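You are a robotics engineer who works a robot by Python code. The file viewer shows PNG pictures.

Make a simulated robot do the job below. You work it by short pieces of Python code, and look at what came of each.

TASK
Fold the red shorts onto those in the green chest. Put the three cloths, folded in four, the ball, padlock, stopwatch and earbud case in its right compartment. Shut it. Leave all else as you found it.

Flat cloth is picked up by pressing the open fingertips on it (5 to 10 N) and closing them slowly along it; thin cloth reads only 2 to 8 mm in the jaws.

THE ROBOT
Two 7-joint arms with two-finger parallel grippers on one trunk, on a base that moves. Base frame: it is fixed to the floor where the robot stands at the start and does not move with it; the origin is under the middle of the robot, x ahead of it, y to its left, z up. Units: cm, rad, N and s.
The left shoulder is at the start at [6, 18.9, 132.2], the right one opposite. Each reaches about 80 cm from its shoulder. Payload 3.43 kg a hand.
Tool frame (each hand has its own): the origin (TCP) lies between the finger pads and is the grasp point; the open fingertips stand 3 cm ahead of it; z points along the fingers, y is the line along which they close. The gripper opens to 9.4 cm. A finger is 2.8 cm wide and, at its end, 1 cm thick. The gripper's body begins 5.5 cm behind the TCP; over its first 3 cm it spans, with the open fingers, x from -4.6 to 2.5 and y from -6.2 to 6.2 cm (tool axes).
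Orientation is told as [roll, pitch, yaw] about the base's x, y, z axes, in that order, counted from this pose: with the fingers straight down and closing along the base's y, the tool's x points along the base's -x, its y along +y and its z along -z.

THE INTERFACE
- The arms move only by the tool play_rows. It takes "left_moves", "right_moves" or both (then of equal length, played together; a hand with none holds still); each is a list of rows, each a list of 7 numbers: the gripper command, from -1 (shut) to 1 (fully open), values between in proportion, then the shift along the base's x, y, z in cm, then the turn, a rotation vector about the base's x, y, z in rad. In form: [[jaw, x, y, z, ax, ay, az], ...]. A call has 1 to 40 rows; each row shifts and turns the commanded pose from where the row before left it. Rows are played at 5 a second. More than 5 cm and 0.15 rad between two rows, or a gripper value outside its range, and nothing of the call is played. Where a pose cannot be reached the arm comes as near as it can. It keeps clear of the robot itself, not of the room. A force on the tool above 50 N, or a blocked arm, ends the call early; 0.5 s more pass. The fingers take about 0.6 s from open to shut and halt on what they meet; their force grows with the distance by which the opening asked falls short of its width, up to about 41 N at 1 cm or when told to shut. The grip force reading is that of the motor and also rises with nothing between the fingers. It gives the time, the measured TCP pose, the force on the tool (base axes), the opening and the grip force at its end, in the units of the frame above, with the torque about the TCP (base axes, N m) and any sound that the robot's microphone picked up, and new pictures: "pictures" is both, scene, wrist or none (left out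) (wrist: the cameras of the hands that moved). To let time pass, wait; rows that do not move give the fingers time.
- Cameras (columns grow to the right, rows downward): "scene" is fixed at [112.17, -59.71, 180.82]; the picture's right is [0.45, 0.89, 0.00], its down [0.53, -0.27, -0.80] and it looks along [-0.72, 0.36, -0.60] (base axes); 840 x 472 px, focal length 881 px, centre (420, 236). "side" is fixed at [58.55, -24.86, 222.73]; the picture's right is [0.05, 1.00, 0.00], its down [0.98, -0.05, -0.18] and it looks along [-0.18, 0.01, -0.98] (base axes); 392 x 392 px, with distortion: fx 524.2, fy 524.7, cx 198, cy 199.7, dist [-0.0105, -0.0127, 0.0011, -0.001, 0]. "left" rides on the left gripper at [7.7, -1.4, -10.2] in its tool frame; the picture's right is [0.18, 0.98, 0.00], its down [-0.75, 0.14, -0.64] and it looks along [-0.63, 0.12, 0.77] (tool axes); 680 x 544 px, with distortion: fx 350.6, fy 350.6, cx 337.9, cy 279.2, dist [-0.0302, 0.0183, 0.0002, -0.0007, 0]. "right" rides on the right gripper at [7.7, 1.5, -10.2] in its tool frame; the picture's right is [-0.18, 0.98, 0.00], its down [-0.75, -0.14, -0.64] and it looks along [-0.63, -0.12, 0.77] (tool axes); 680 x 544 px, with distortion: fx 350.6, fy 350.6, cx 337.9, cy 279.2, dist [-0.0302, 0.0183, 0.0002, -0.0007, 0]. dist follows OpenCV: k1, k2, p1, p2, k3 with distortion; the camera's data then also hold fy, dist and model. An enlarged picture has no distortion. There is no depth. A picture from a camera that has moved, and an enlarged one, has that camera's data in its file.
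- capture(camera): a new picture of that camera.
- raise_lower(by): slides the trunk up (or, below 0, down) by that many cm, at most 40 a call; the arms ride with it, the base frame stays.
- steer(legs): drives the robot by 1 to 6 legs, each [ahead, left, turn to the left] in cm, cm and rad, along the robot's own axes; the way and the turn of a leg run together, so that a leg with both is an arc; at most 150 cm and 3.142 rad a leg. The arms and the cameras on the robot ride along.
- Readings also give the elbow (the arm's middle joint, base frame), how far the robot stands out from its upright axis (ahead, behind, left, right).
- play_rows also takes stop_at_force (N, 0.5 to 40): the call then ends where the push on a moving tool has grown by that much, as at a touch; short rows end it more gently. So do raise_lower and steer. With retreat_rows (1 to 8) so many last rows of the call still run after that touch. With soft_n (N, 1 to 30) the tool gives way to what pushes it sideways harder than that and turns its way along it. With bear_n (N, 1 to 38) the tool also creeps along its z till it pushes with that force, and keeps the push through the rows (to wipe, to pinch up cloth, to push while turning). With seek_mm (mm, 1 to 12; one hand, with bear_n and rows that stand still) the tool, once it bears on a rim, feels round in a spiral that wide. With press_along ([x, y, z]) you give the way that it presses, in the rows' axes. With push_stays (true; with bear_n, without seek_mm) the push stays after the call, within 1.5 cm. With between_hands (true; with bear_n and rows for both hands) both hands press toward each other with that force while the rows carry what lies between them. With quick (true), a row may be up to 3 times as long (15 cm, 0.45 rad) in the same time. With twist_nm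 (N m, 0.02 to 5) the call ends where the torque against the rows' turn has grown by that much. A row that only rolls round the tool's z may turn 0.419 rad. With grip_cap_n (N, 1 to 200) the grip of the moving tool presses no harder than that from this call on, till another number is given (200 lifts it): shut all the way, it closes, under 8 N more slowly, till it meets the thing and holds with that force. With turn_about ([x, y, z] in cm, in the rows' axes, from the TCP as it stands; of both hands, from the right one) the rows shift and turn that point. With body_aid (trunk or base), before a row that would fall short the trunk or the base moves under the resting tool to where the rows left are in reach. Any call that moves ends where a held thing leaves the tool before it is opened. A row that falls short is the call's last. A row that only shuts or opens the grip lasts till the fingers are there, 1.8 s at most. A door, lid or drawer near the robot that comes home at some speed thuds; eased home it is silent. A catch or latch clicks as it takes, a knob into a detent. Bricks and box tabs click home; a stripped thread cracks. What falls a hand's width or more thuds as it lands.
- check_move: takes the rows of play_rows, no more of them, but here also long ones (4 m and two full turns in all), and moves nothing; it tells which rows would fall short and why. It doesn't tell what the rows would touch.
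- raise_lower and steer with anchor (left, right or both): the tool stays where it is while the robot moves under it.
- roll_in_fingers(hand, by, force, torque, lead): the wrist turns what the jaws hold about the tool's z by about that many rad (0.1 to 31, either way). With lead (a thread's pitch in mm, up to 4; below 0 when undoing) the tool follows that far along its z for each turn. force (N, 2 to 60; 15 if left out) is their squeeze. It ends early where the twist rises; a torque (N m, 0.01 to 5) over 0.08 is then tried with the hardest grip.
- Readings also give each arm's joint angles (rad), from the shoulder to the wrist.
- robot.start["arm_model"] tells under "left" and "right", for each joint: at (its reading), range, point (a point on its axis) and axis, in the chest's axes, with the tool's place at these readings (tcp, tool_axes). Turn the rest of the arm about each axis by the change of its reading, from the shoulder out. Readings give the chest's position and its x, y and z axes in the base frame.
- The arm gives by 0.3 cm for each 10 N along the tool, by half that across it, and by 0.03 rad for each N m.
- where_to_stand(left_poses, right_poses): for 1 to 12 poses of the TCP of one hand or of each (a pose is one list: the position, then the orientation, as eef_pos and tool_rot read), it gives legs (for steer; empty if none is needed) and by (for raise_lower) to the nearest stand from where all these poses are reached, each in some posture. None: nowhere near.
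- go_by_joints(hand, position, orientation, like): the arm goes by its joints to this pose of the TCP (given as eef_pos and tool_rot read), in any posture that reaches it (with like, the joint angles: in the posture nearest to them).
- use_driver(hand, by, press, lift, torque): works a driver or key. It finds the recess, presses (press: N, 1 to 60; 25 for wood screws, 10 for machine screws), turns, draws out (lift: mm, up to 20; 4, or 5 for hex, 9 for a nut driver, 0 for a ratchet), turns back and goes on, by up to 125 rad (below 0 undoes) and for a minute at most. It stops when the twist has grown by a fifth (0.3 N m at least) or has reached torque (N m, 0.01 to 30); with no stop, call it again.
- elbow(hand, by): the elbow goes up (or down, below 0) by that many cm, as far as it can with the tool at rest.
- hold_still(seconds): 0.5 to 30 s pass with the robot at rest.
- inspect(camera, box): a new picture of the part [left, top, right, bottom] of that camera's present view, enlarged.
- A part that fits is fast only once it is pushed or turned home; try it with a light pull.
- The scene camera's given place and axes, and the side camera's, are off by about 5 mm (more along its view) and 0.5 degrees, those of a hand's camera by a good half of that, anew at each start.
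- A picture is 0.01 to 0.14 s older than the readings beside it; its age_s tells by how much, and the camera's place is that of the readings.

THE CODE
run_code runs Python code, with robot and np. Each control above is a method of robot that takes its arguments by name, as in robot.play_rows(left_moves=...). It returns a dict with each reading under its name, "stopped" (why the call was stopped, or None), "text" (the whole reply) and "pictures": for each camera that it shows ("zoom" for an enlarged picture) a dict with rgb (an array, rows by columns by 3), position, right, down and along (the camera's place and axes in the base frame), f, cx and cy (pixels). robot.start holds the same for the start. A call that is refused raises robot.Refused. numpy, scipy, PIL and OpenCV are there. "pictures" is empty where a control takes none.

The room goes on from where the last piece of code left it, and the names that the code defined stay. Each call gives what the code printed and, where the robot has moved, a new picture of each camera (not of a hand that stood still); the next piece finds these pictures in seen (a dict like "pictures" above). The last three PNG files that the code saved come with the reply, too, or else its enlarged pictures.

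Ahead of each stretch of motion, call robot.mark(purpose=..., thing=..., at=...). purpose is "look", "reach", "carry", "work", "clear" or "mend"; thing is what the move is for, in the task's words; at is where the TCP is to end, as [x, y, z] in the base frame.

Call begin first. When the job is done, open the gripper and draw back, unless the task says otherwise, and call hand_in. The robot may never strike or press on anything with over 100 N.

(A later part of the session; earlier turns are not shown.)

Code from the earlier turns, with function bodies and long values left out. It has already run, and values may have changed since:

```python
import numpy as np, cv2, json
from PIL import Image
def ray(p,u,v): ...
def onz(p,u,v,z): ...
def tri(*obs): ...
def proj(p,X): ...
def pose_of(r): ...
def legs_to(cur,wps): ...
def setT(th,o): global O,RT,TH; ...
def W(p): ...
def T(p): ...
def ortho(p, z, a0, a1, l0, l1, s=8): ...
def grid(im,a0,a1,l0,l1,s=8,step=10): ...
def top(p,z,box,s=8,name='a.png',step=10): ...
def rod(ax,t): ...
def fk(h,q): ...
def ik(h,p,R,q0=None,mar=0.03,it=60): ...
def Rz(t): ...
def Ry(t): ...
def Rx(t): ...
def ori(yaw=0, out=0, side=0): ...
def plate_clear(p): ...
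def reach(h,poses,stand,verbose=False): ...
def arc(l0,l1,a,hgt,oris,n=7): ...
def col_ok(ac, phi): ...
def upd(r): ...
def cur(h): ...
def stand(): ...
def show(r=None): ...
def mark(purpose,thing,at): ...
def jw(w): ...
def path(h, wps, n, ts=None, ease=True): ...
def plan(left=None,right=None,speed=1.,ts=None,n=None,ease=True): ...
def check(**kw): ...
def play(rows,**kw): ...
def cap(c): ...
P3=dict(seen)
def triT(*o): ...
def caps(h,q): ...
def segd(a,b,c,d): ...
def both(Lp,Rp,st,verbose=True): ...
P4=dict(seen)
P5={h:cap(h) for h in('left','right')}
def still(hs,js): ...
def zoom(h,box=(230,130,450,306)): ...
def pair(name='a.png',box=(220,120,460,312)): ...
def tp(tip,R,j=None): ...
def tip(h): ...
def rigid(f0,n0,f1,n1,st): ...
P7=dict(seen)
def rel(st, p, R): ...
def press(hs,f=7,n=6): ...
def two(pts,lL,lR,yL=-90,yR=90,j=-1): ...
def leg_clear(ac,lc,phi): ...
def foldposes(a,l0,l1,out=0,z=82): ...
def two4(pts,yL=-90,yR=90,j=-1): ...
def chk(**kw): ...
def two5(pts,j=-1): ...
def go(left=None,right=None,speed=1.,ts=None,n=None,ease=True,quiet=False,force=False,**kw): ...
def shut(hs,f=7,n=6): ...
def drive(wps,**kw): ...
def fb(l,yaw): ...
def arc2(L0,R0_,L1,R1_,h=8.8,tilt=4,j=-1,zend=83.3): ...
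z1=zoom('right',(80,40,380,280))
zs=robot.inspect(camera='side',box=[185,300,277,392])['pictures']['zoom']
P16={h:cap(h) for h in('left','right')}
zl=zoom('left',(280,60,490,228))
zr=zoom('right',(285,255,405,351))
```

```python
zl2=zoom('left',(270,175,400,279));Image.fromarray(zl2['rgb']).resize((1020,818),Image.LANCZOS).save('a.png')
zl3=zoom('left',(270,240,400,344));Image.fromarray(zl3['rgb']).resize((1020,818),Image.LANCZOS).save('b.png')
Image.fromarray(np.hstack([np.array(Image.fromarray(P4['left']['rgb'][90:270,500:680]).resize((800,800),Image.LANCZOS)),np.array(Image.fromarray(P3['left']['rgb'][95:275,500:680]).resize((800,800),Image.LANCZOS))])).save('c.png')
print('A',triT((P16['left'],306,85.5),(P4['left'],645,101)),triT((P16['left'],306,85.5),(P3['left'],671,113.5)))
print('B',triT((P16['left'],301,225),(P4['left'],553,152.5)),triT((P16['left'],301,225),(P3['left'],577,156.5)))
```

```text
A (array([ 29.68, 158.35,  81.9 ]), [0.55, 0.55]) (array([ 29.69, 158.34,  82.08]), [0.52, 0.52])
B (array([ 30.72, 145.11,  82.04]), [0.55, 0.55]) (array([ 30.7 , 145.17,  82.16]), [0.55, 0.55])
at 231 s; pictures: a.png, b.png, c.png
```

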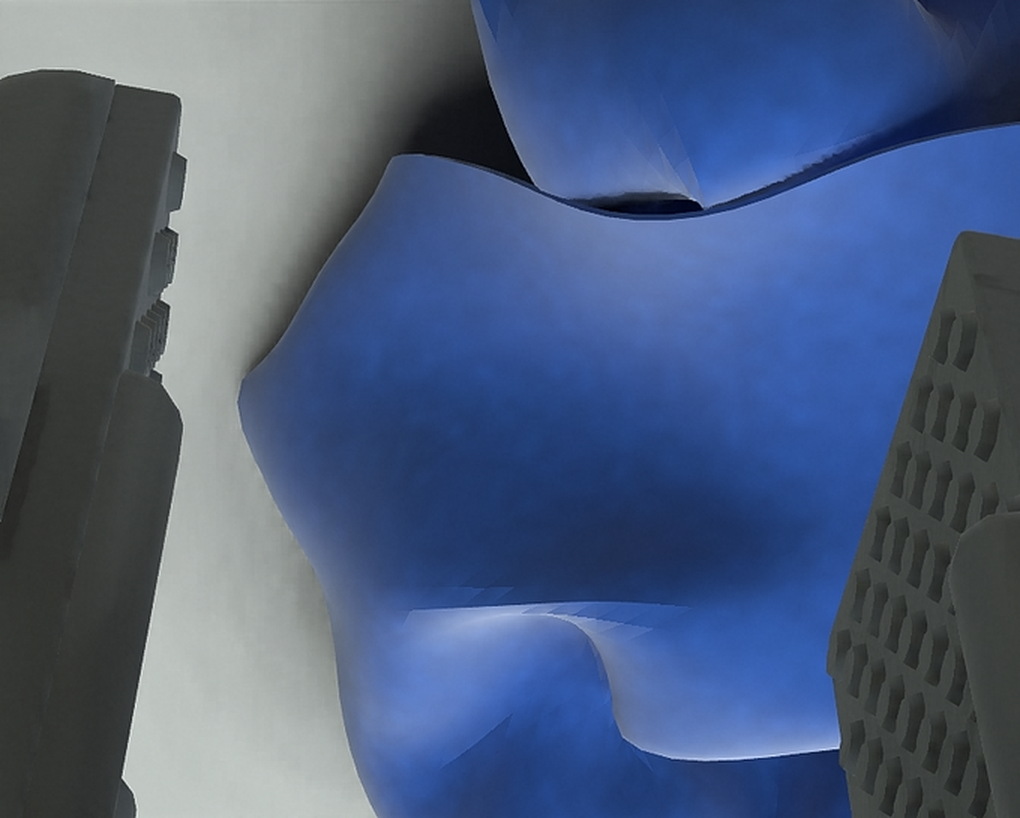

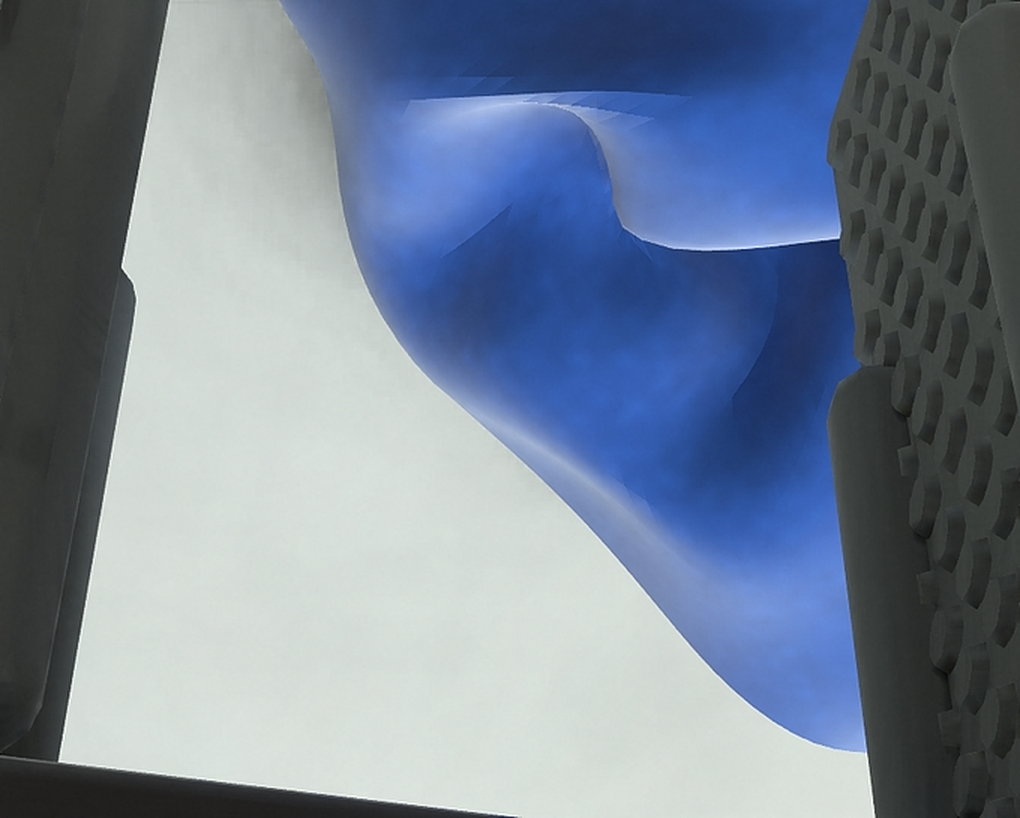

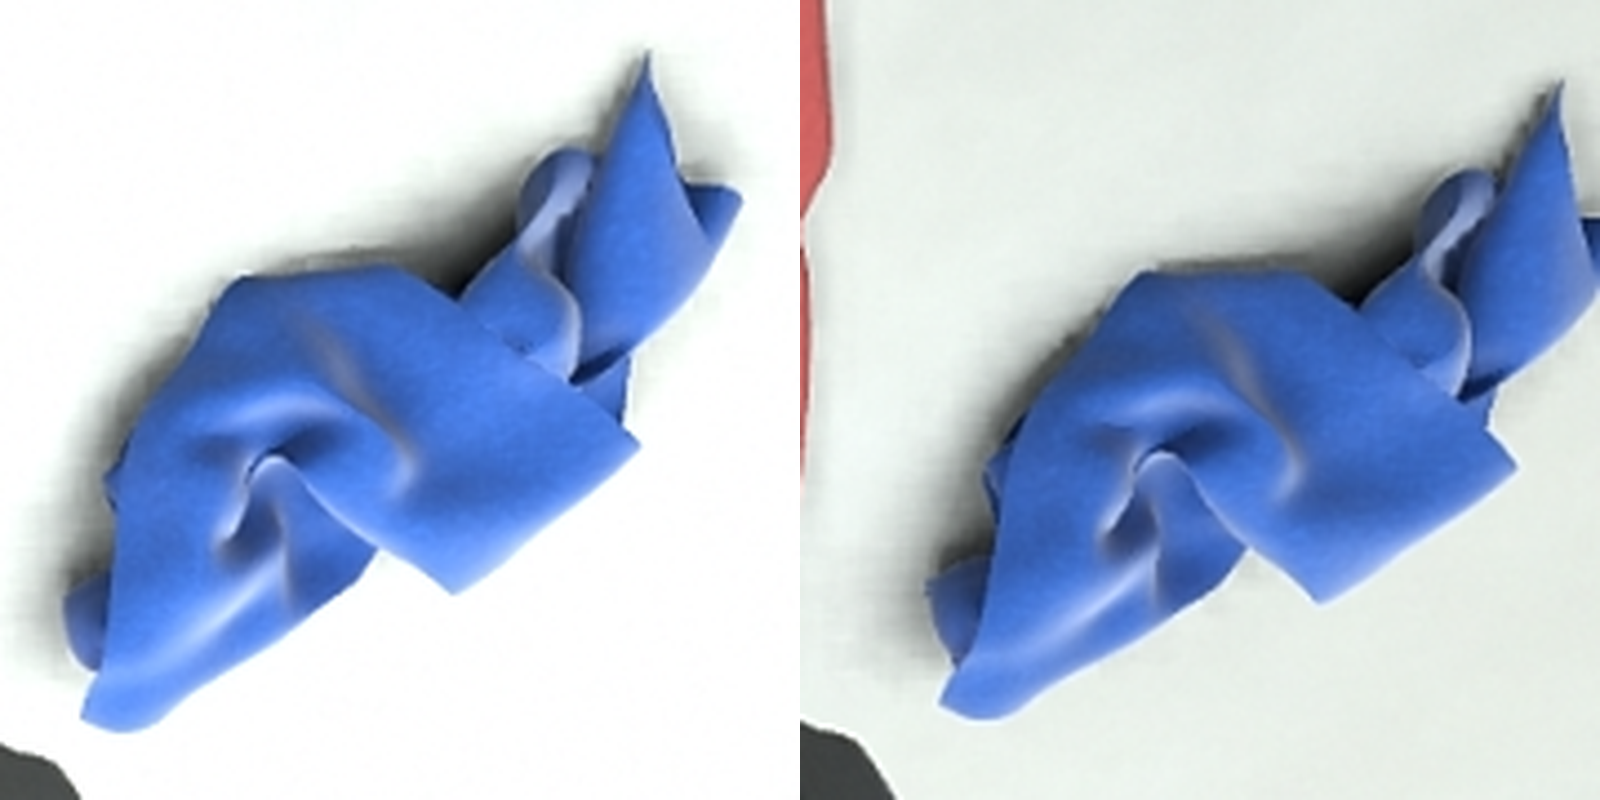

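```python
Lw=[([30.6,158.4,93],ori(-13),jw(3.3))];Rw=[([32,135,101],ori(40),jw(4.5)),([31.6,145.1,93],ori(0),jw(4.8))]
print(chk(left=Lw+[([30.6,158.4,84.6],None)],right=Rw+[([31.6,145.1,84.6],None)]))
mark('reach','blue cloth',[30.6,158.4,93])
r=go(left=Lw,right=Rw)
P17={h:cap(h) for h in('left','right')}
pair('a.png',(190,40,490,280))
_=top(P17['left'],82,(24,44,138,166),30,'b.png',2);_=top(P17['right'],82,(24,44,132,160),30,'c.png',2)
```

```text
every row is in reach
t 234.7 stopped None stand [-12.45 135.03  -1.18 120.66]
  left [ 30.64 158.58  92.93] dir [-0.  0. -1.] y [ 0.22  0.97 -0.  ] w 3.33 grip 0.1 F [-0.16 -0.32 -0.3 ] q [ 0.14  0.84  0.05  1.98 -0.01  0.27 -0.35]
  right [ 31.6  145.11  93.06] dir [ 0.  0. -1.] y [0. 1. 0.] w 4.74 grip 0.0 F [-0.3  -0.04  0.6 ] q [-0.67  0.97  0.16  1.37  0.    0.64  0.65]
  > left joints allow a turn about the tool's z of: [2.618, -3.316]
  > right joints allow a turn about the tool's z of: [2.269, -3.665]
  > stops so far: 1
at 235 s; pictures: scene, right, left, side, a.png, b.png, c.png
```

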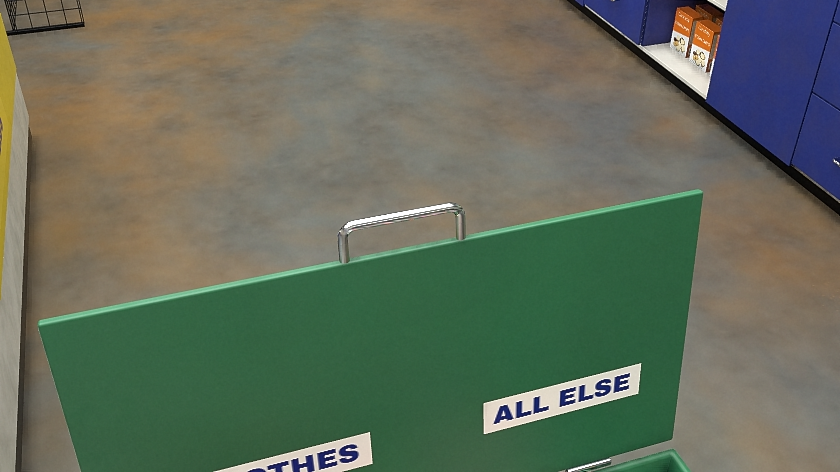

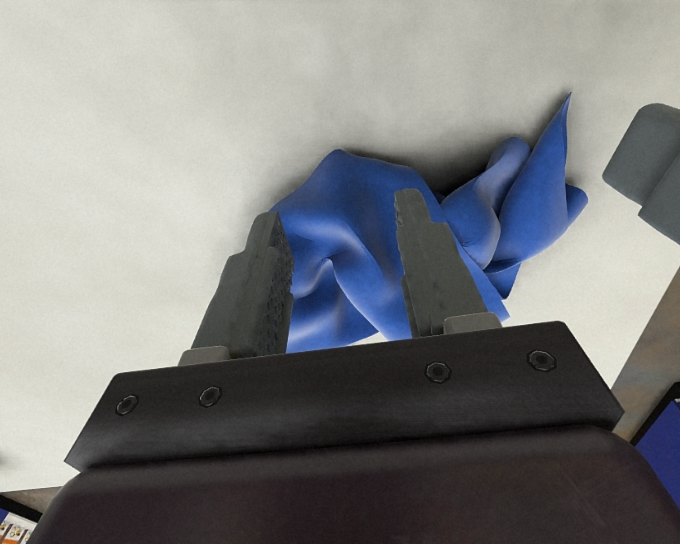

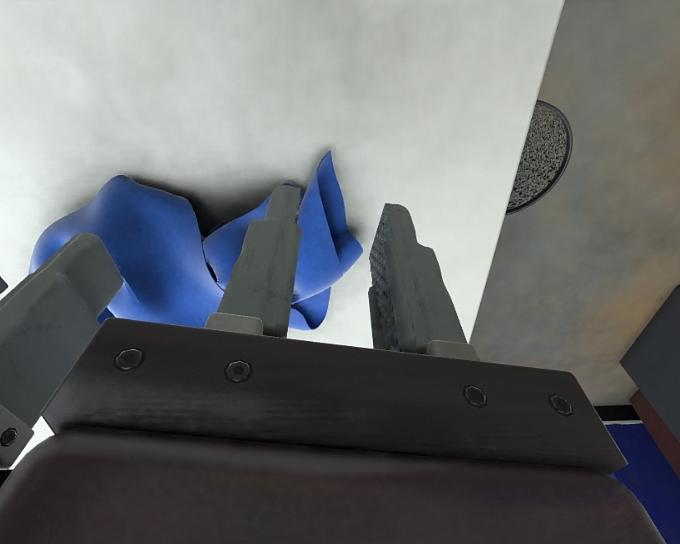

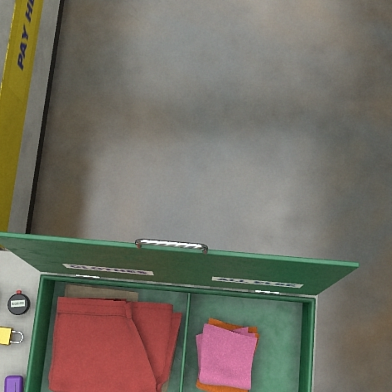

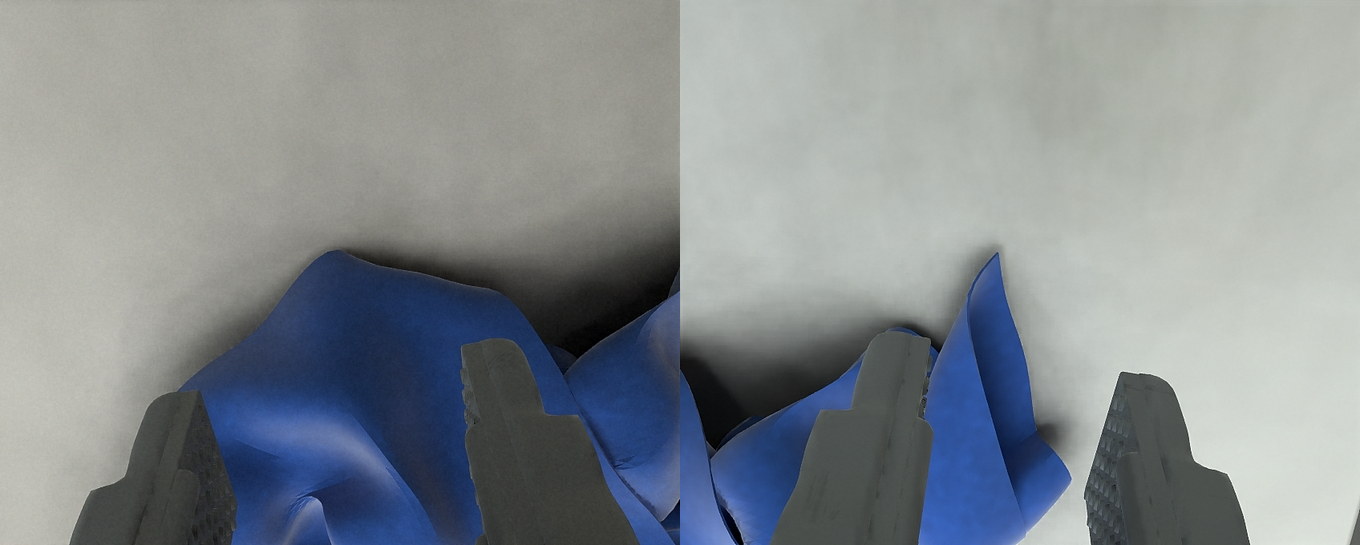

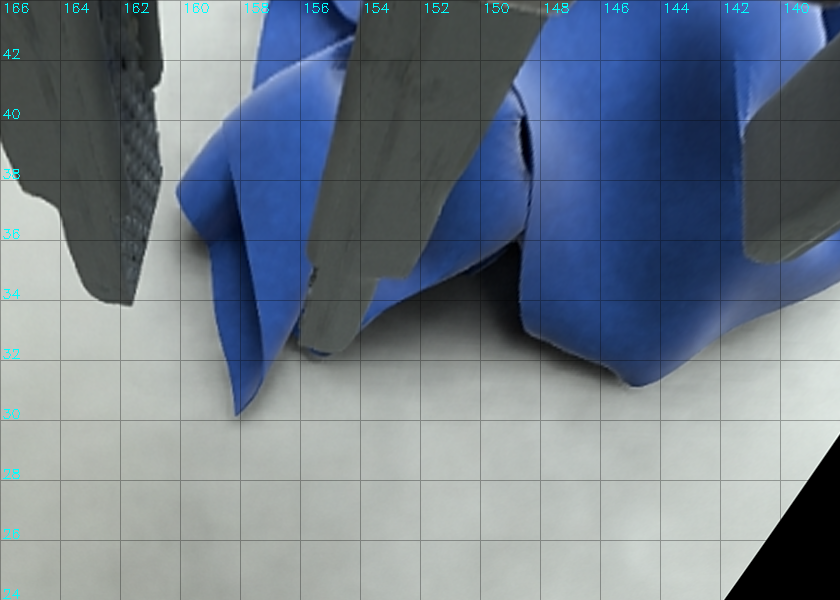

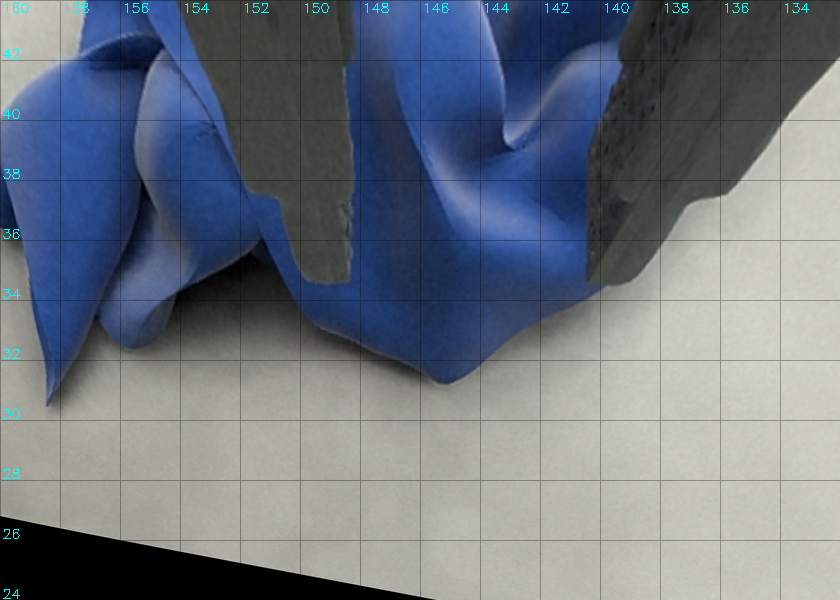

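```python
Image.fromarray(zoom('right',(265,125,445,269))['rgb']).resize((1020,818),Image.LANCZOS).save('a.png')
Image.fromarray(zoom('left',(70,150,230,278))['rgb']).resize((1020,818),Image.LANCZOS).save('b.png')
```

```text
at 235 s; pictures: a.png, b.png
```

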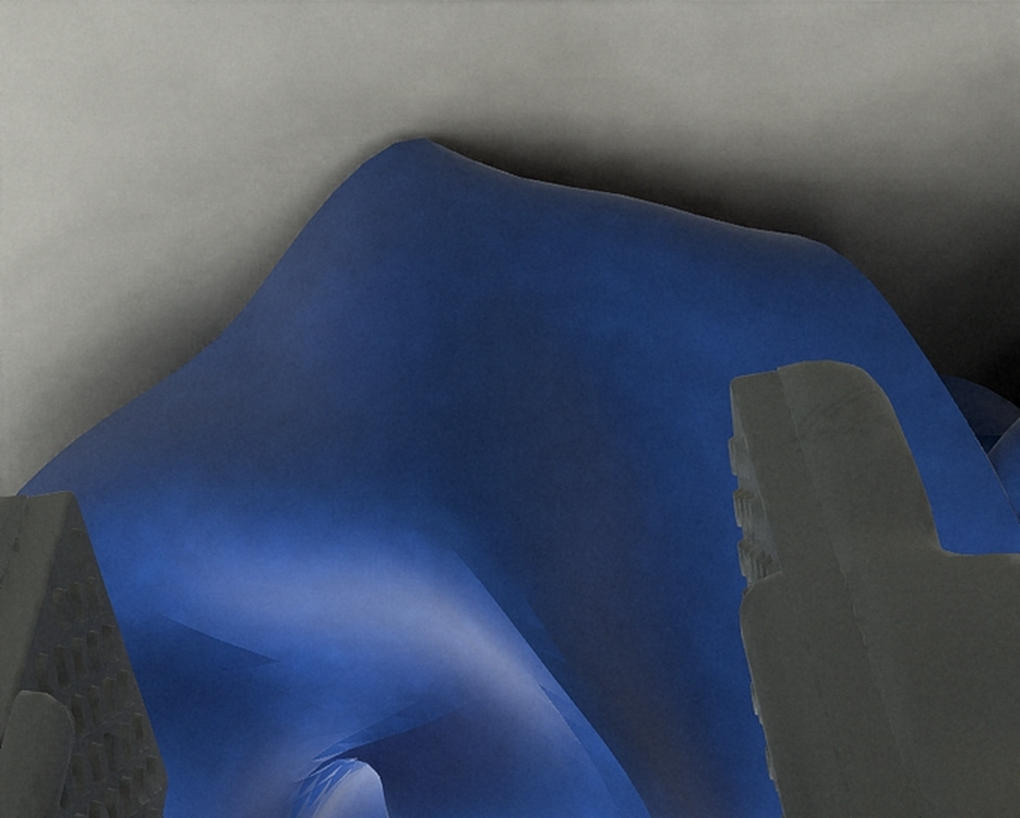

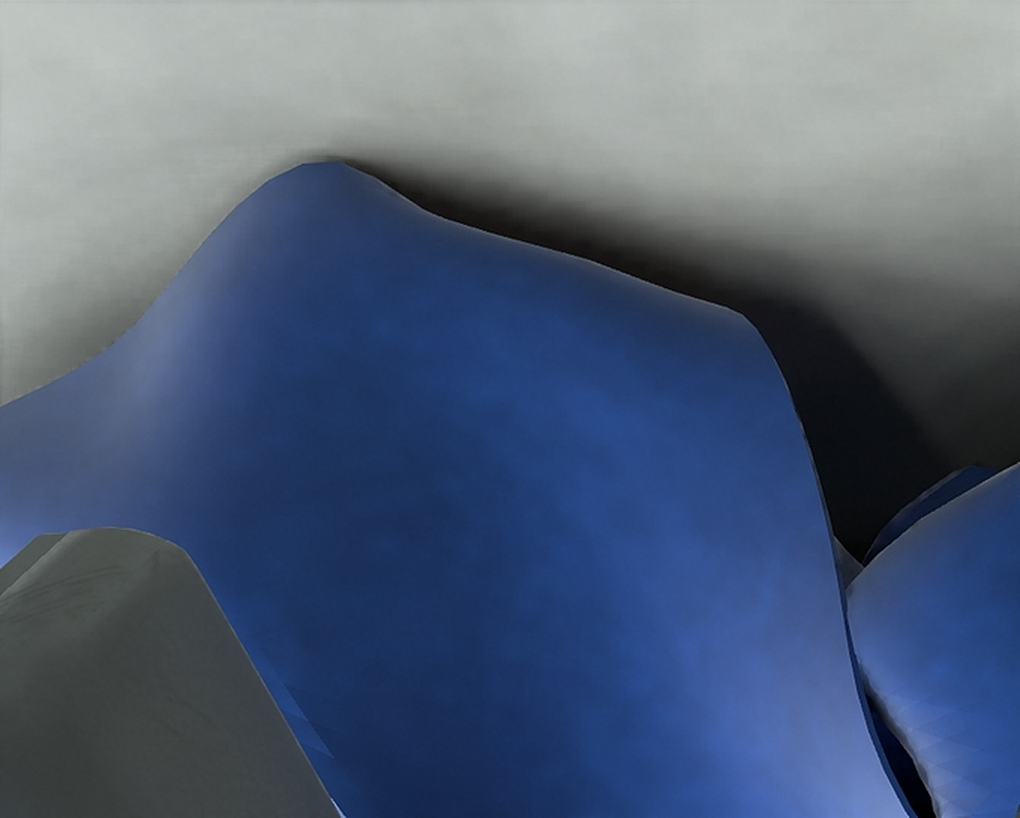

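```python
mark('reach','blue cloth',[31.5,158.8,85])
r=go(left=[([31.5,158.8,85.9],None)],right=[([32.5,145.2,85.9],None)],speed=.5,quiet=True)
r=press(['left','right'],7,6)
pair('a.png',(190,80,490,320))
```

```text
t 237.5 stopped None stand [-12.45 135.03  -1.18 120.67]
  left [ 31.48 158.78  84.95] dir [ 0. -0. -1.] y [0.22 0.97 0.  ] w 3.3 grip 0.0 F [-0.07  0.5   7.8 ] q [ 0.15  1.06  0.1   1.81  0.    0.17 -0.36]
  right [ 32.56 145.25  84.91] dir [ 0. -0. -1.] y [0. 1. 0.] w 4.74 grip 0.2 F [ 0.21 -0.07  5.1 ] q [-0.66  1.2   0.17  1.19 -0.    0.58  0.65]
  > left joints allow a turn about the tool's z of: [2.618, -3.316]
  > right joints allow a turn about the tool's z of: [2.269, -3.665]
  > stops so far: 1
at 238 s; pictures: scene, right, left, side, a.png
```

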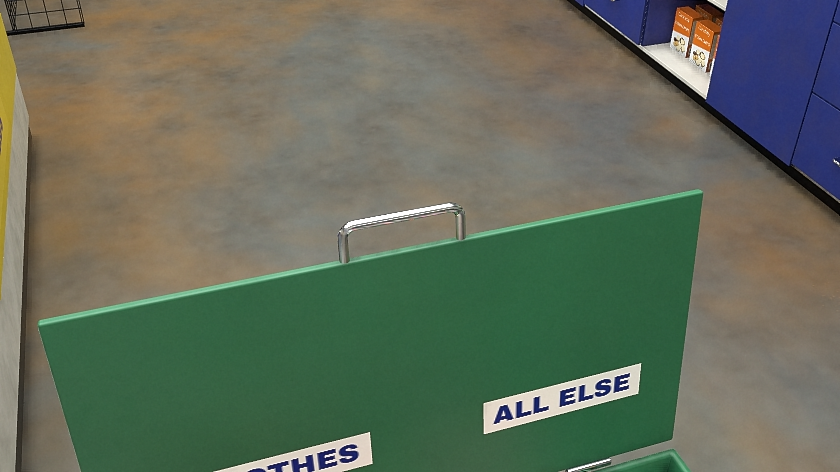

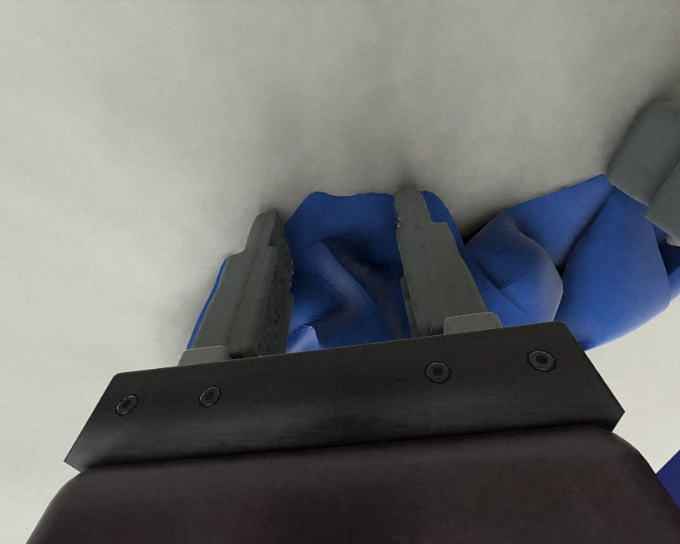

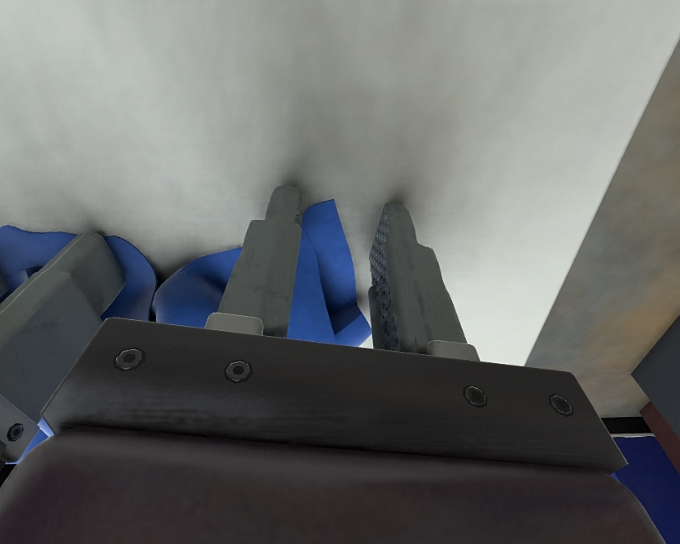

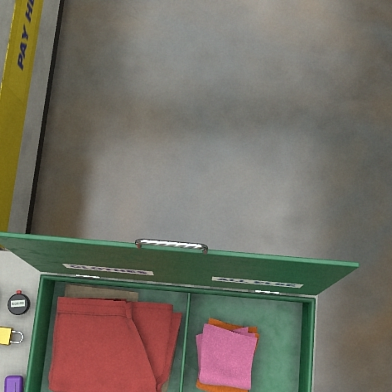

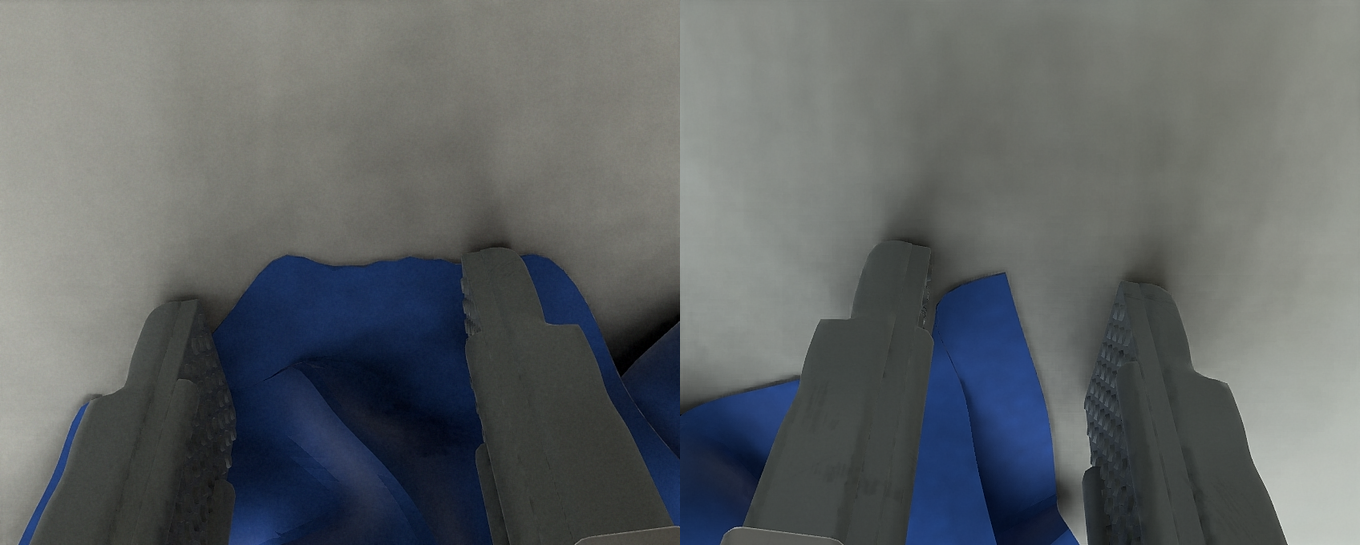

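```python
mark('work','blue cloth',[31.5,158.8,85])
r=shut(['left','right'],7,5)
pair('a.png',(190,80,490,320))
mark('work','blue cloth',[29,159,91])
r=go(left=[([31.2,158.8,87],None,-1),([29.5,159,91],None,-1)],right=[([32.3,145.2,87],None,-1),([30,143,91],None,-1)],n=6)
```

```text
t 244.6 stopped None stand [-12.46 135.03  -1.07 120.69]
  left [ 31.49 158.77  84.95] dir [ 0.01  0.   -1.  ] y [0.23 0.97 0.  ] w 0.12 grip 34.1 F [-0.61  0.02  7.3 ] q [ 0.15  1.06  0.1   1.81  0.    0.16 -0.37]
  right [ 32.58 145.27  84.89] dir [ 0.  0. -1.] y [-0.  1.  0.] w 0.57 grip 37.0 F [-1.45 -1.21  8.7 ] q [-0.66  1.21  0.16  1.18  0.    0.59  0.64]
  > left joints allow a turn about the tool's z of: [2.618, -3.316]
  > right joints allow a turn about the tool's z of: [2.269, -3.665]
  > stops so far: 1
t 246.2 stopped None stand [-12.45 135.03  -1.18 120.67]
  left [ 29.43 159.03  90.65] dir [ 0. -0. -1.] y [ 0.23  0.97 -0.  ] w 0.12 grip 33.5 F [-0.11  0.09 -0.6 ] q [ 0.16  0.86  0.11  1.97 -0.    0.19 -0.37]
  right [ 29.97 143.    90.68] dir [-0. -0. -1.] y [-0.  1.  0.] w 0.57 grip 36.2 F [-0.23  0.17 -0.2 ] q [-0.65  0.94  0.23  1.44  0.    0.53  0.63]
  > left joints allow a turn about the tool's z of: [2.618, -3.316]
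  > right joints allow a turn about the tool's z of: [2.269, -3.665]
  > stops so far: 1
at 246 s; pictures: scene, right, left, side, a.png
```

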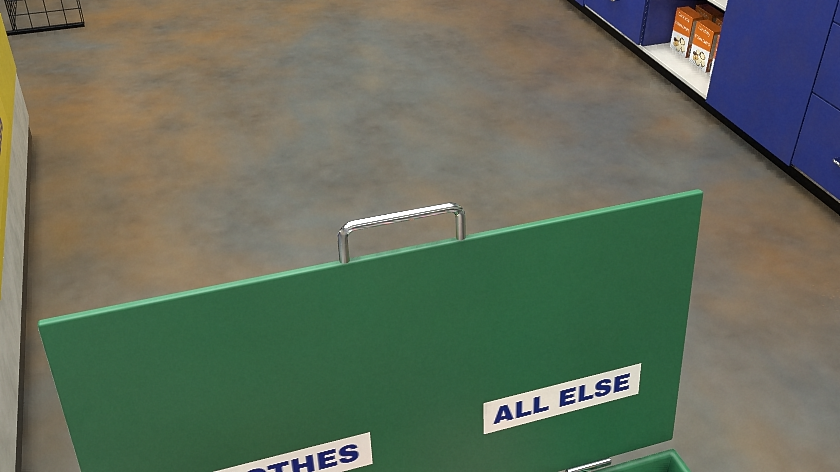

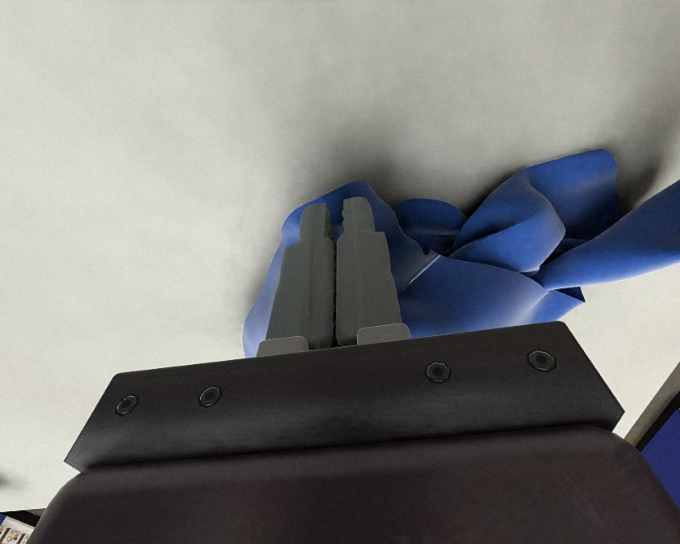

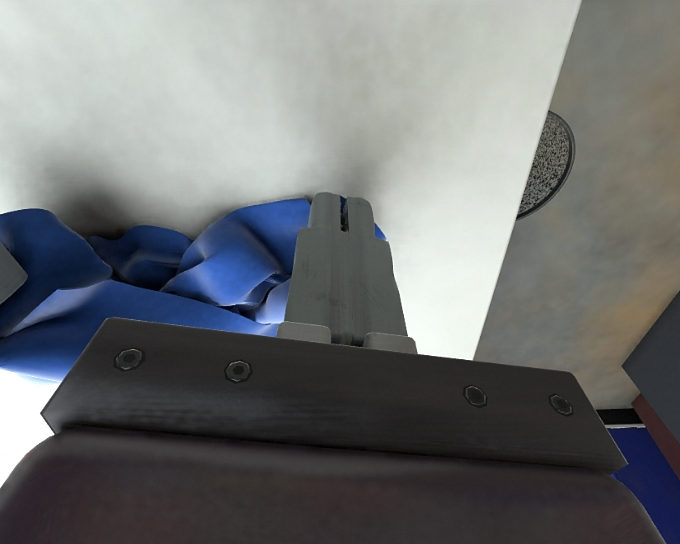

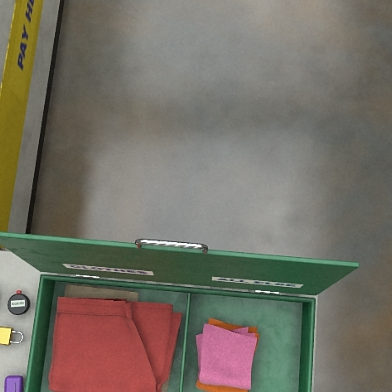

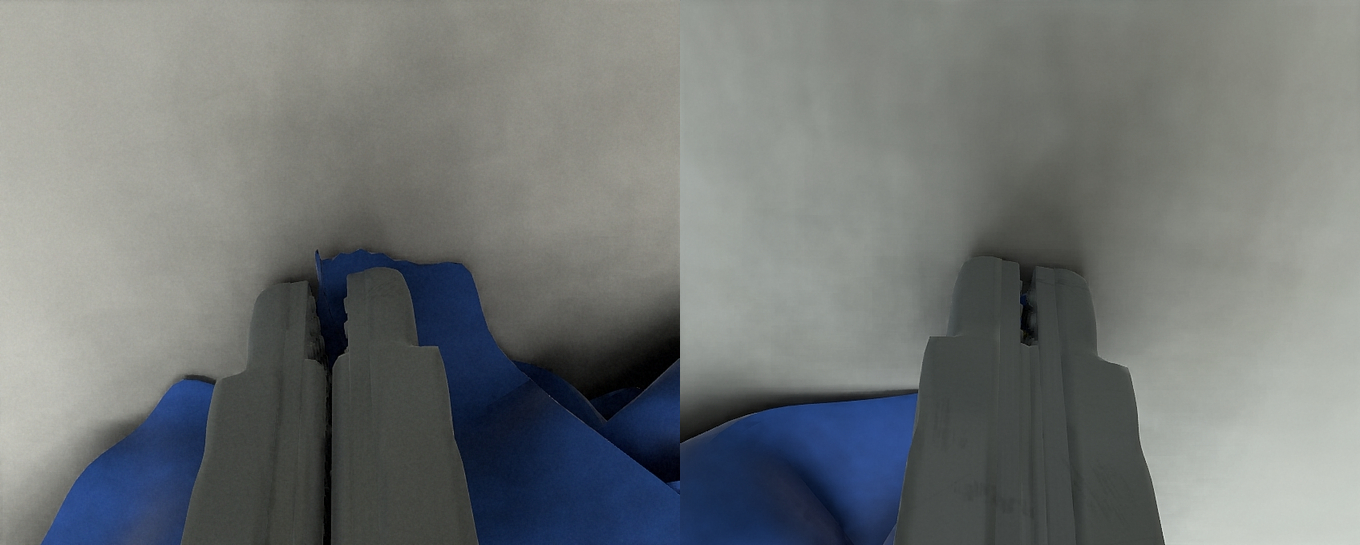

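```python
mark('work','blue cloth',[24,150,125])
r=go(left=[([28,157,100],ori(-20),-1),([24,150,108],ori(-35),-1)],right=[([28,136,100],ori(15),-1),([24,123,108],ori(35),-1)],speed=.7,quiet=True)
r=upd(robot.raise_lower(by=17));show()
```

```text
t 252.2 stopped None stand [-12.45 135.03  -1.18 137.68]
  left [ 24.02 149.98 124.89] dir [-0.    0.01 -1.  ] y [0.57 0.82 0.  ] w 0.12 grip 33.6 F [-0.41  0.04 -0.6 ] q [-0.11  0.32 -0.    2.28 -0.01  0.55 -0.47]
  right [ 23.98 122.99 124.9 ] dir [ 0.  0. -1.] y [-0.57  0.82  0.  ] w 0.18 grip 21.6 F [-0.09 -0.11 -0.7 ] q [-0.24  0.19  0.28  2.08  0.    0.59 -0.39]
  > stops so far: 1
at 252 s; pictures: scene, right, left, side
```

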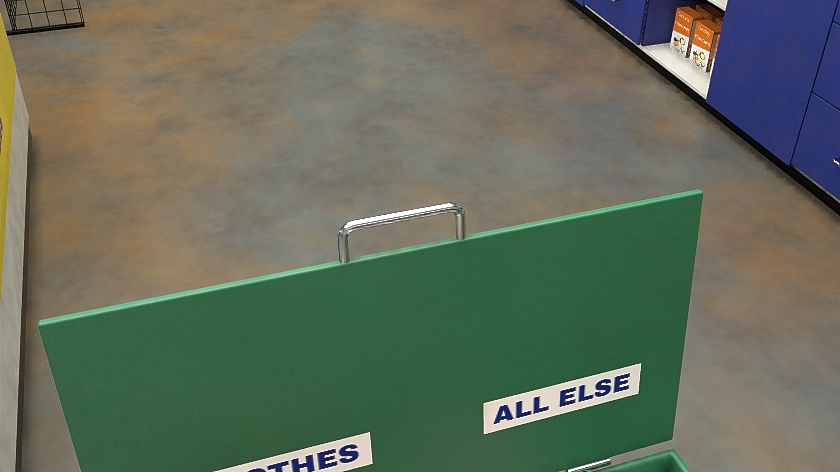

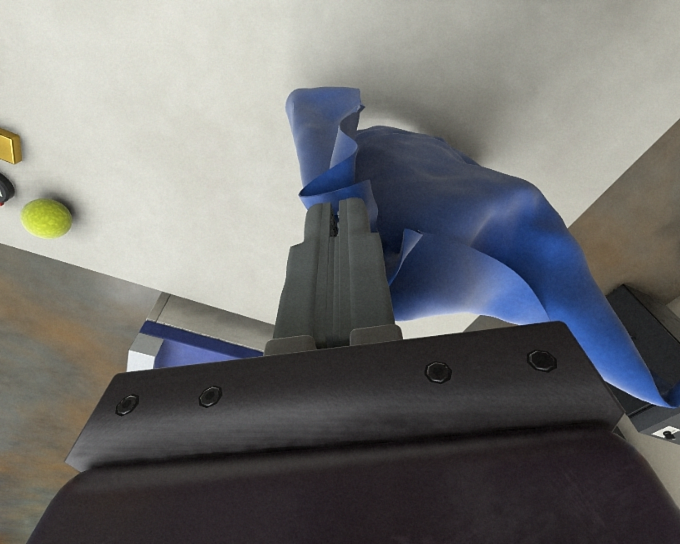

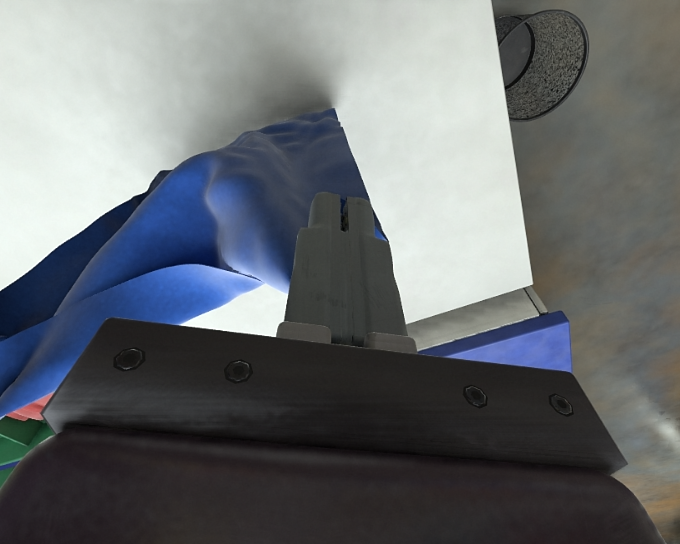

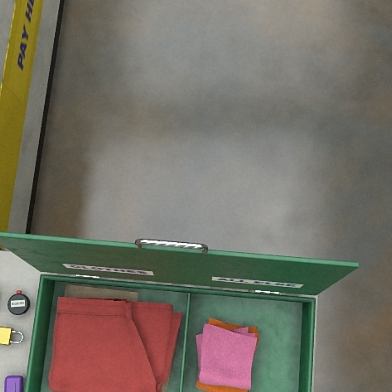

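```python
P18=dict(seen)
Image.fromarray(zoom('right',(260,60,600,332))['rgb']).resize((1020,818),Image.LANCZOS).save('a.png')
Image.fromarray(zoom('left',(0,80,400,400))['rgb']).resize((1020,818),Image.LANCZOS).save('b.png')
```

```text
at 255 s; pictures: a.png, b.png
```

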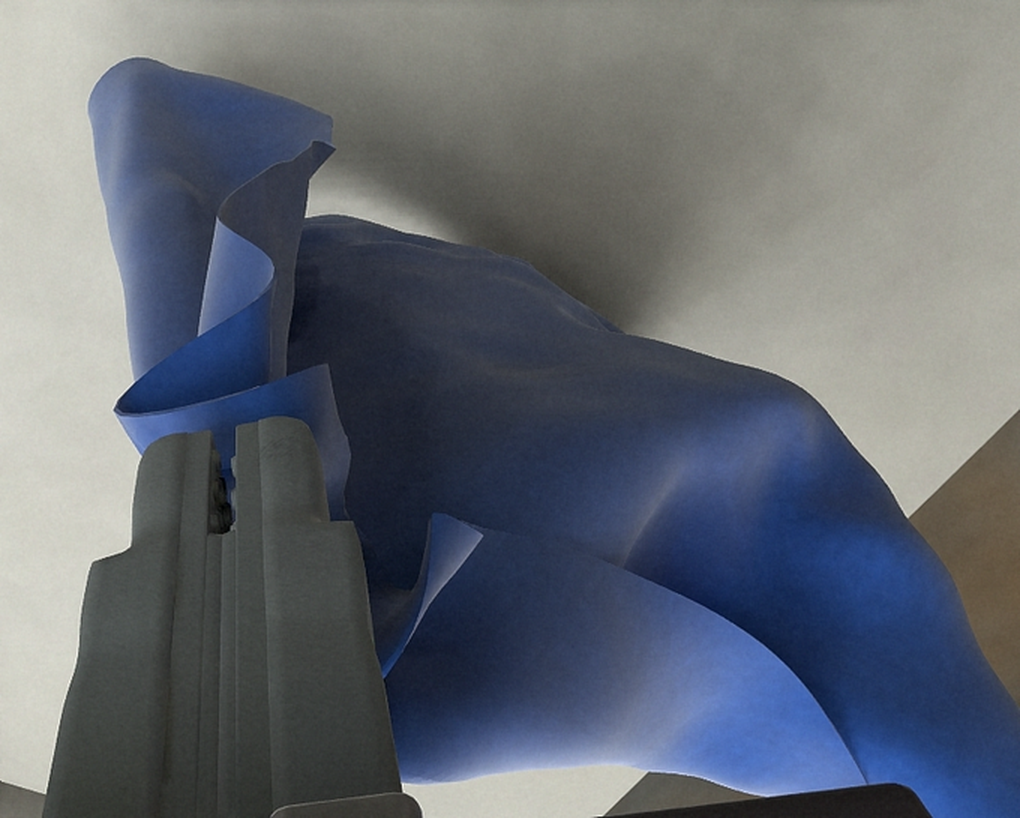

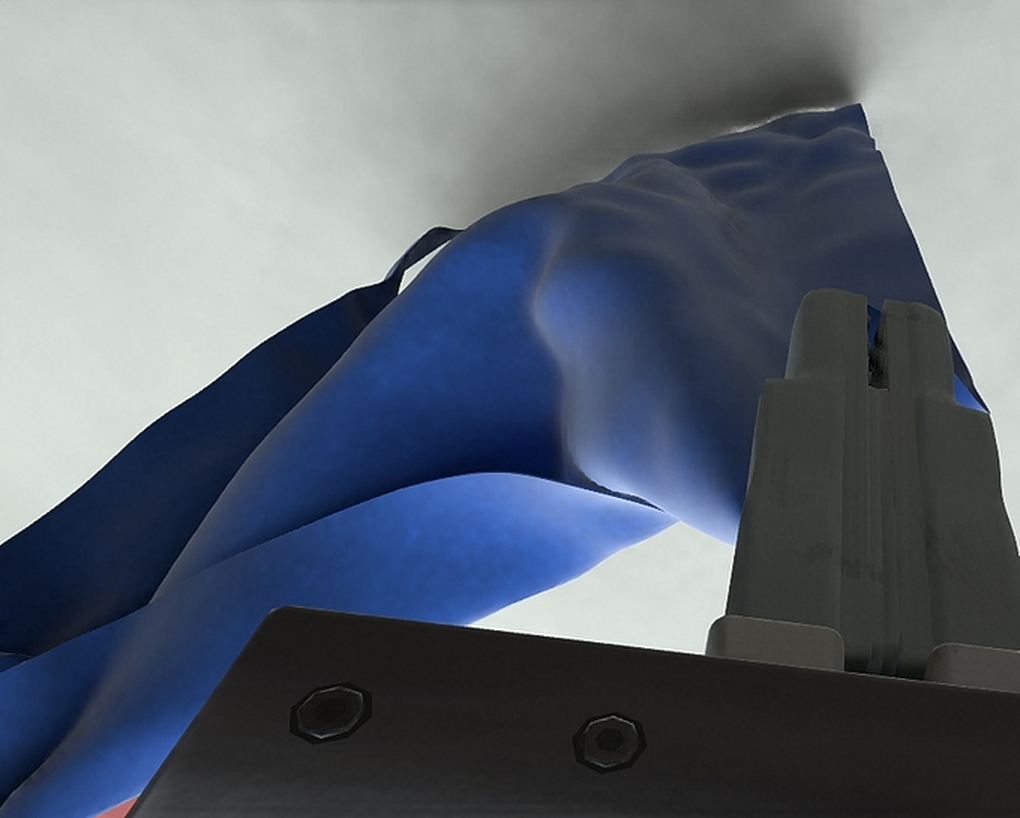

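```python
mark('work','blue cloth',[24,154,127.5])
r=go(left=[([24,155,127.5],ori(-50),-1)],right=[([24,114,127.5],ori(45),-1)],n=10,ease=False,stop_at_force=2.5)
```

```text
t 258.6 stopped stopped in row 9 (right hand): the force on the tool changed by as much as was asked; the commanded pose now lies on the row's line, as far along as the tool got stand [-12.45 135.03  -1.18 137.68]
  left [ 24.08 153.73 126.96] dir [-0.01 -0.01 -1.  ] y [ 0.72  0.69 -0.01] w 0.12 grip 33.8 F [ 0.01 -2.22 -0.4 ] q [ 0.02  0.28 -0.02  2.27  0.01  0.63 -0.82]
  right [ 23.94 116.32 126.87] dir [ 0. -0. -1.] y [-0.68  0.73 -0.  ] w 0.21 grip 22.1 F [-0.6   2.14 -0.4 ] q [-0.03  0.13  0.26  2.1   0.    0.65 -0.73]
  > left joints allow a turn about the tool's z of: [2.094, -3.84]
  > right joints allow a turn about the tool's z of: [3.665, -2.269]
  > stops so far: 1
  > stopped in row 9 (right hand): the force on the tool changed by as much as was asked; the commanded pose now lies on the row's line, as far along as the tool got
at 259 s; pictures: scene, right, left, side
```

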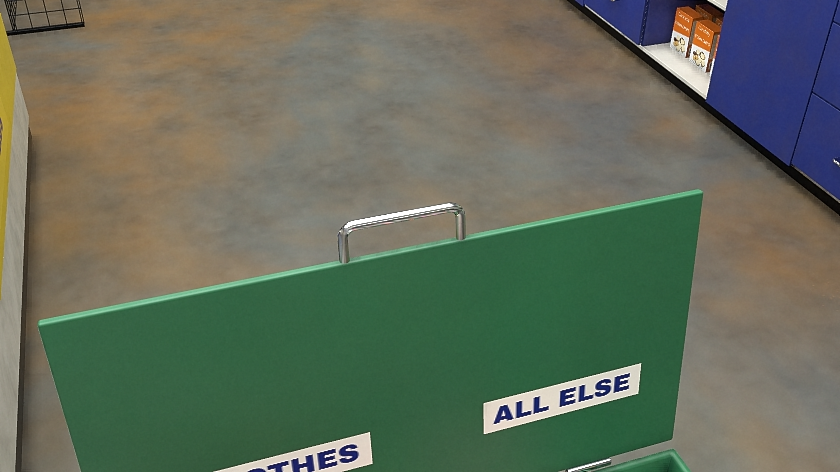

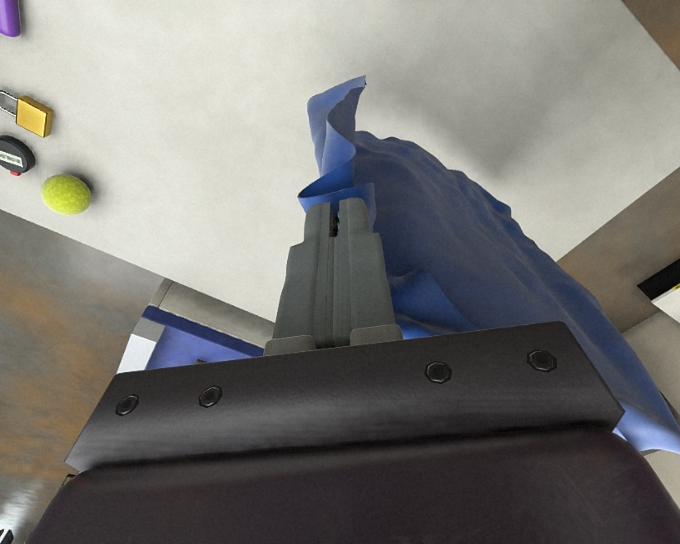

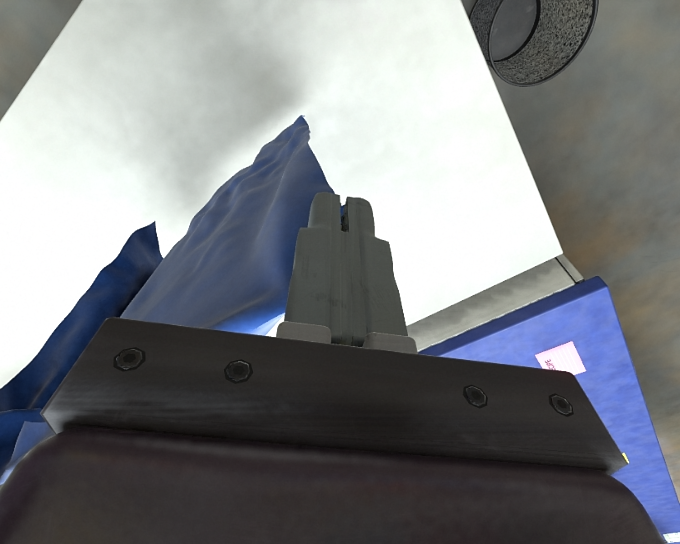

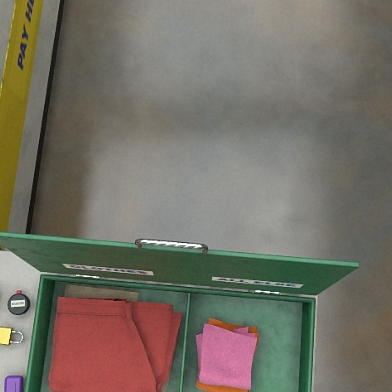

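```python
P19={h:cap(h) for h in('left','right')}
print('RB',triT((P19['right'],365,76),(P19['left'],155,221)))
print('LB',triT((P19['right'],511,208),(P19['left'],303,115)))
print('B',triT((P19['right'],374,183),(P19['left'],20,425)))
Image.fromarray(zoom('right',(270,60,570,300))['rgb']).resize((1020,818),Image.LANCZOS).save('a.png')
Image.fromarray(zoom('left',(0,330,200,490))['rgb']).resize((1020,818),Image.LANCZOS).save('b.png')
```

```text
RB (array([ 22.77, 119.11,  90.43]), [0.47, 0.47])
LB (array([ 24.79, 147.38,  90.48]), [0.07, 0.07])
B (array([ 23.85, 117.66, 121.46]), [1.43, 1.43])
at 260 s; pictures: a.png, b.png
```

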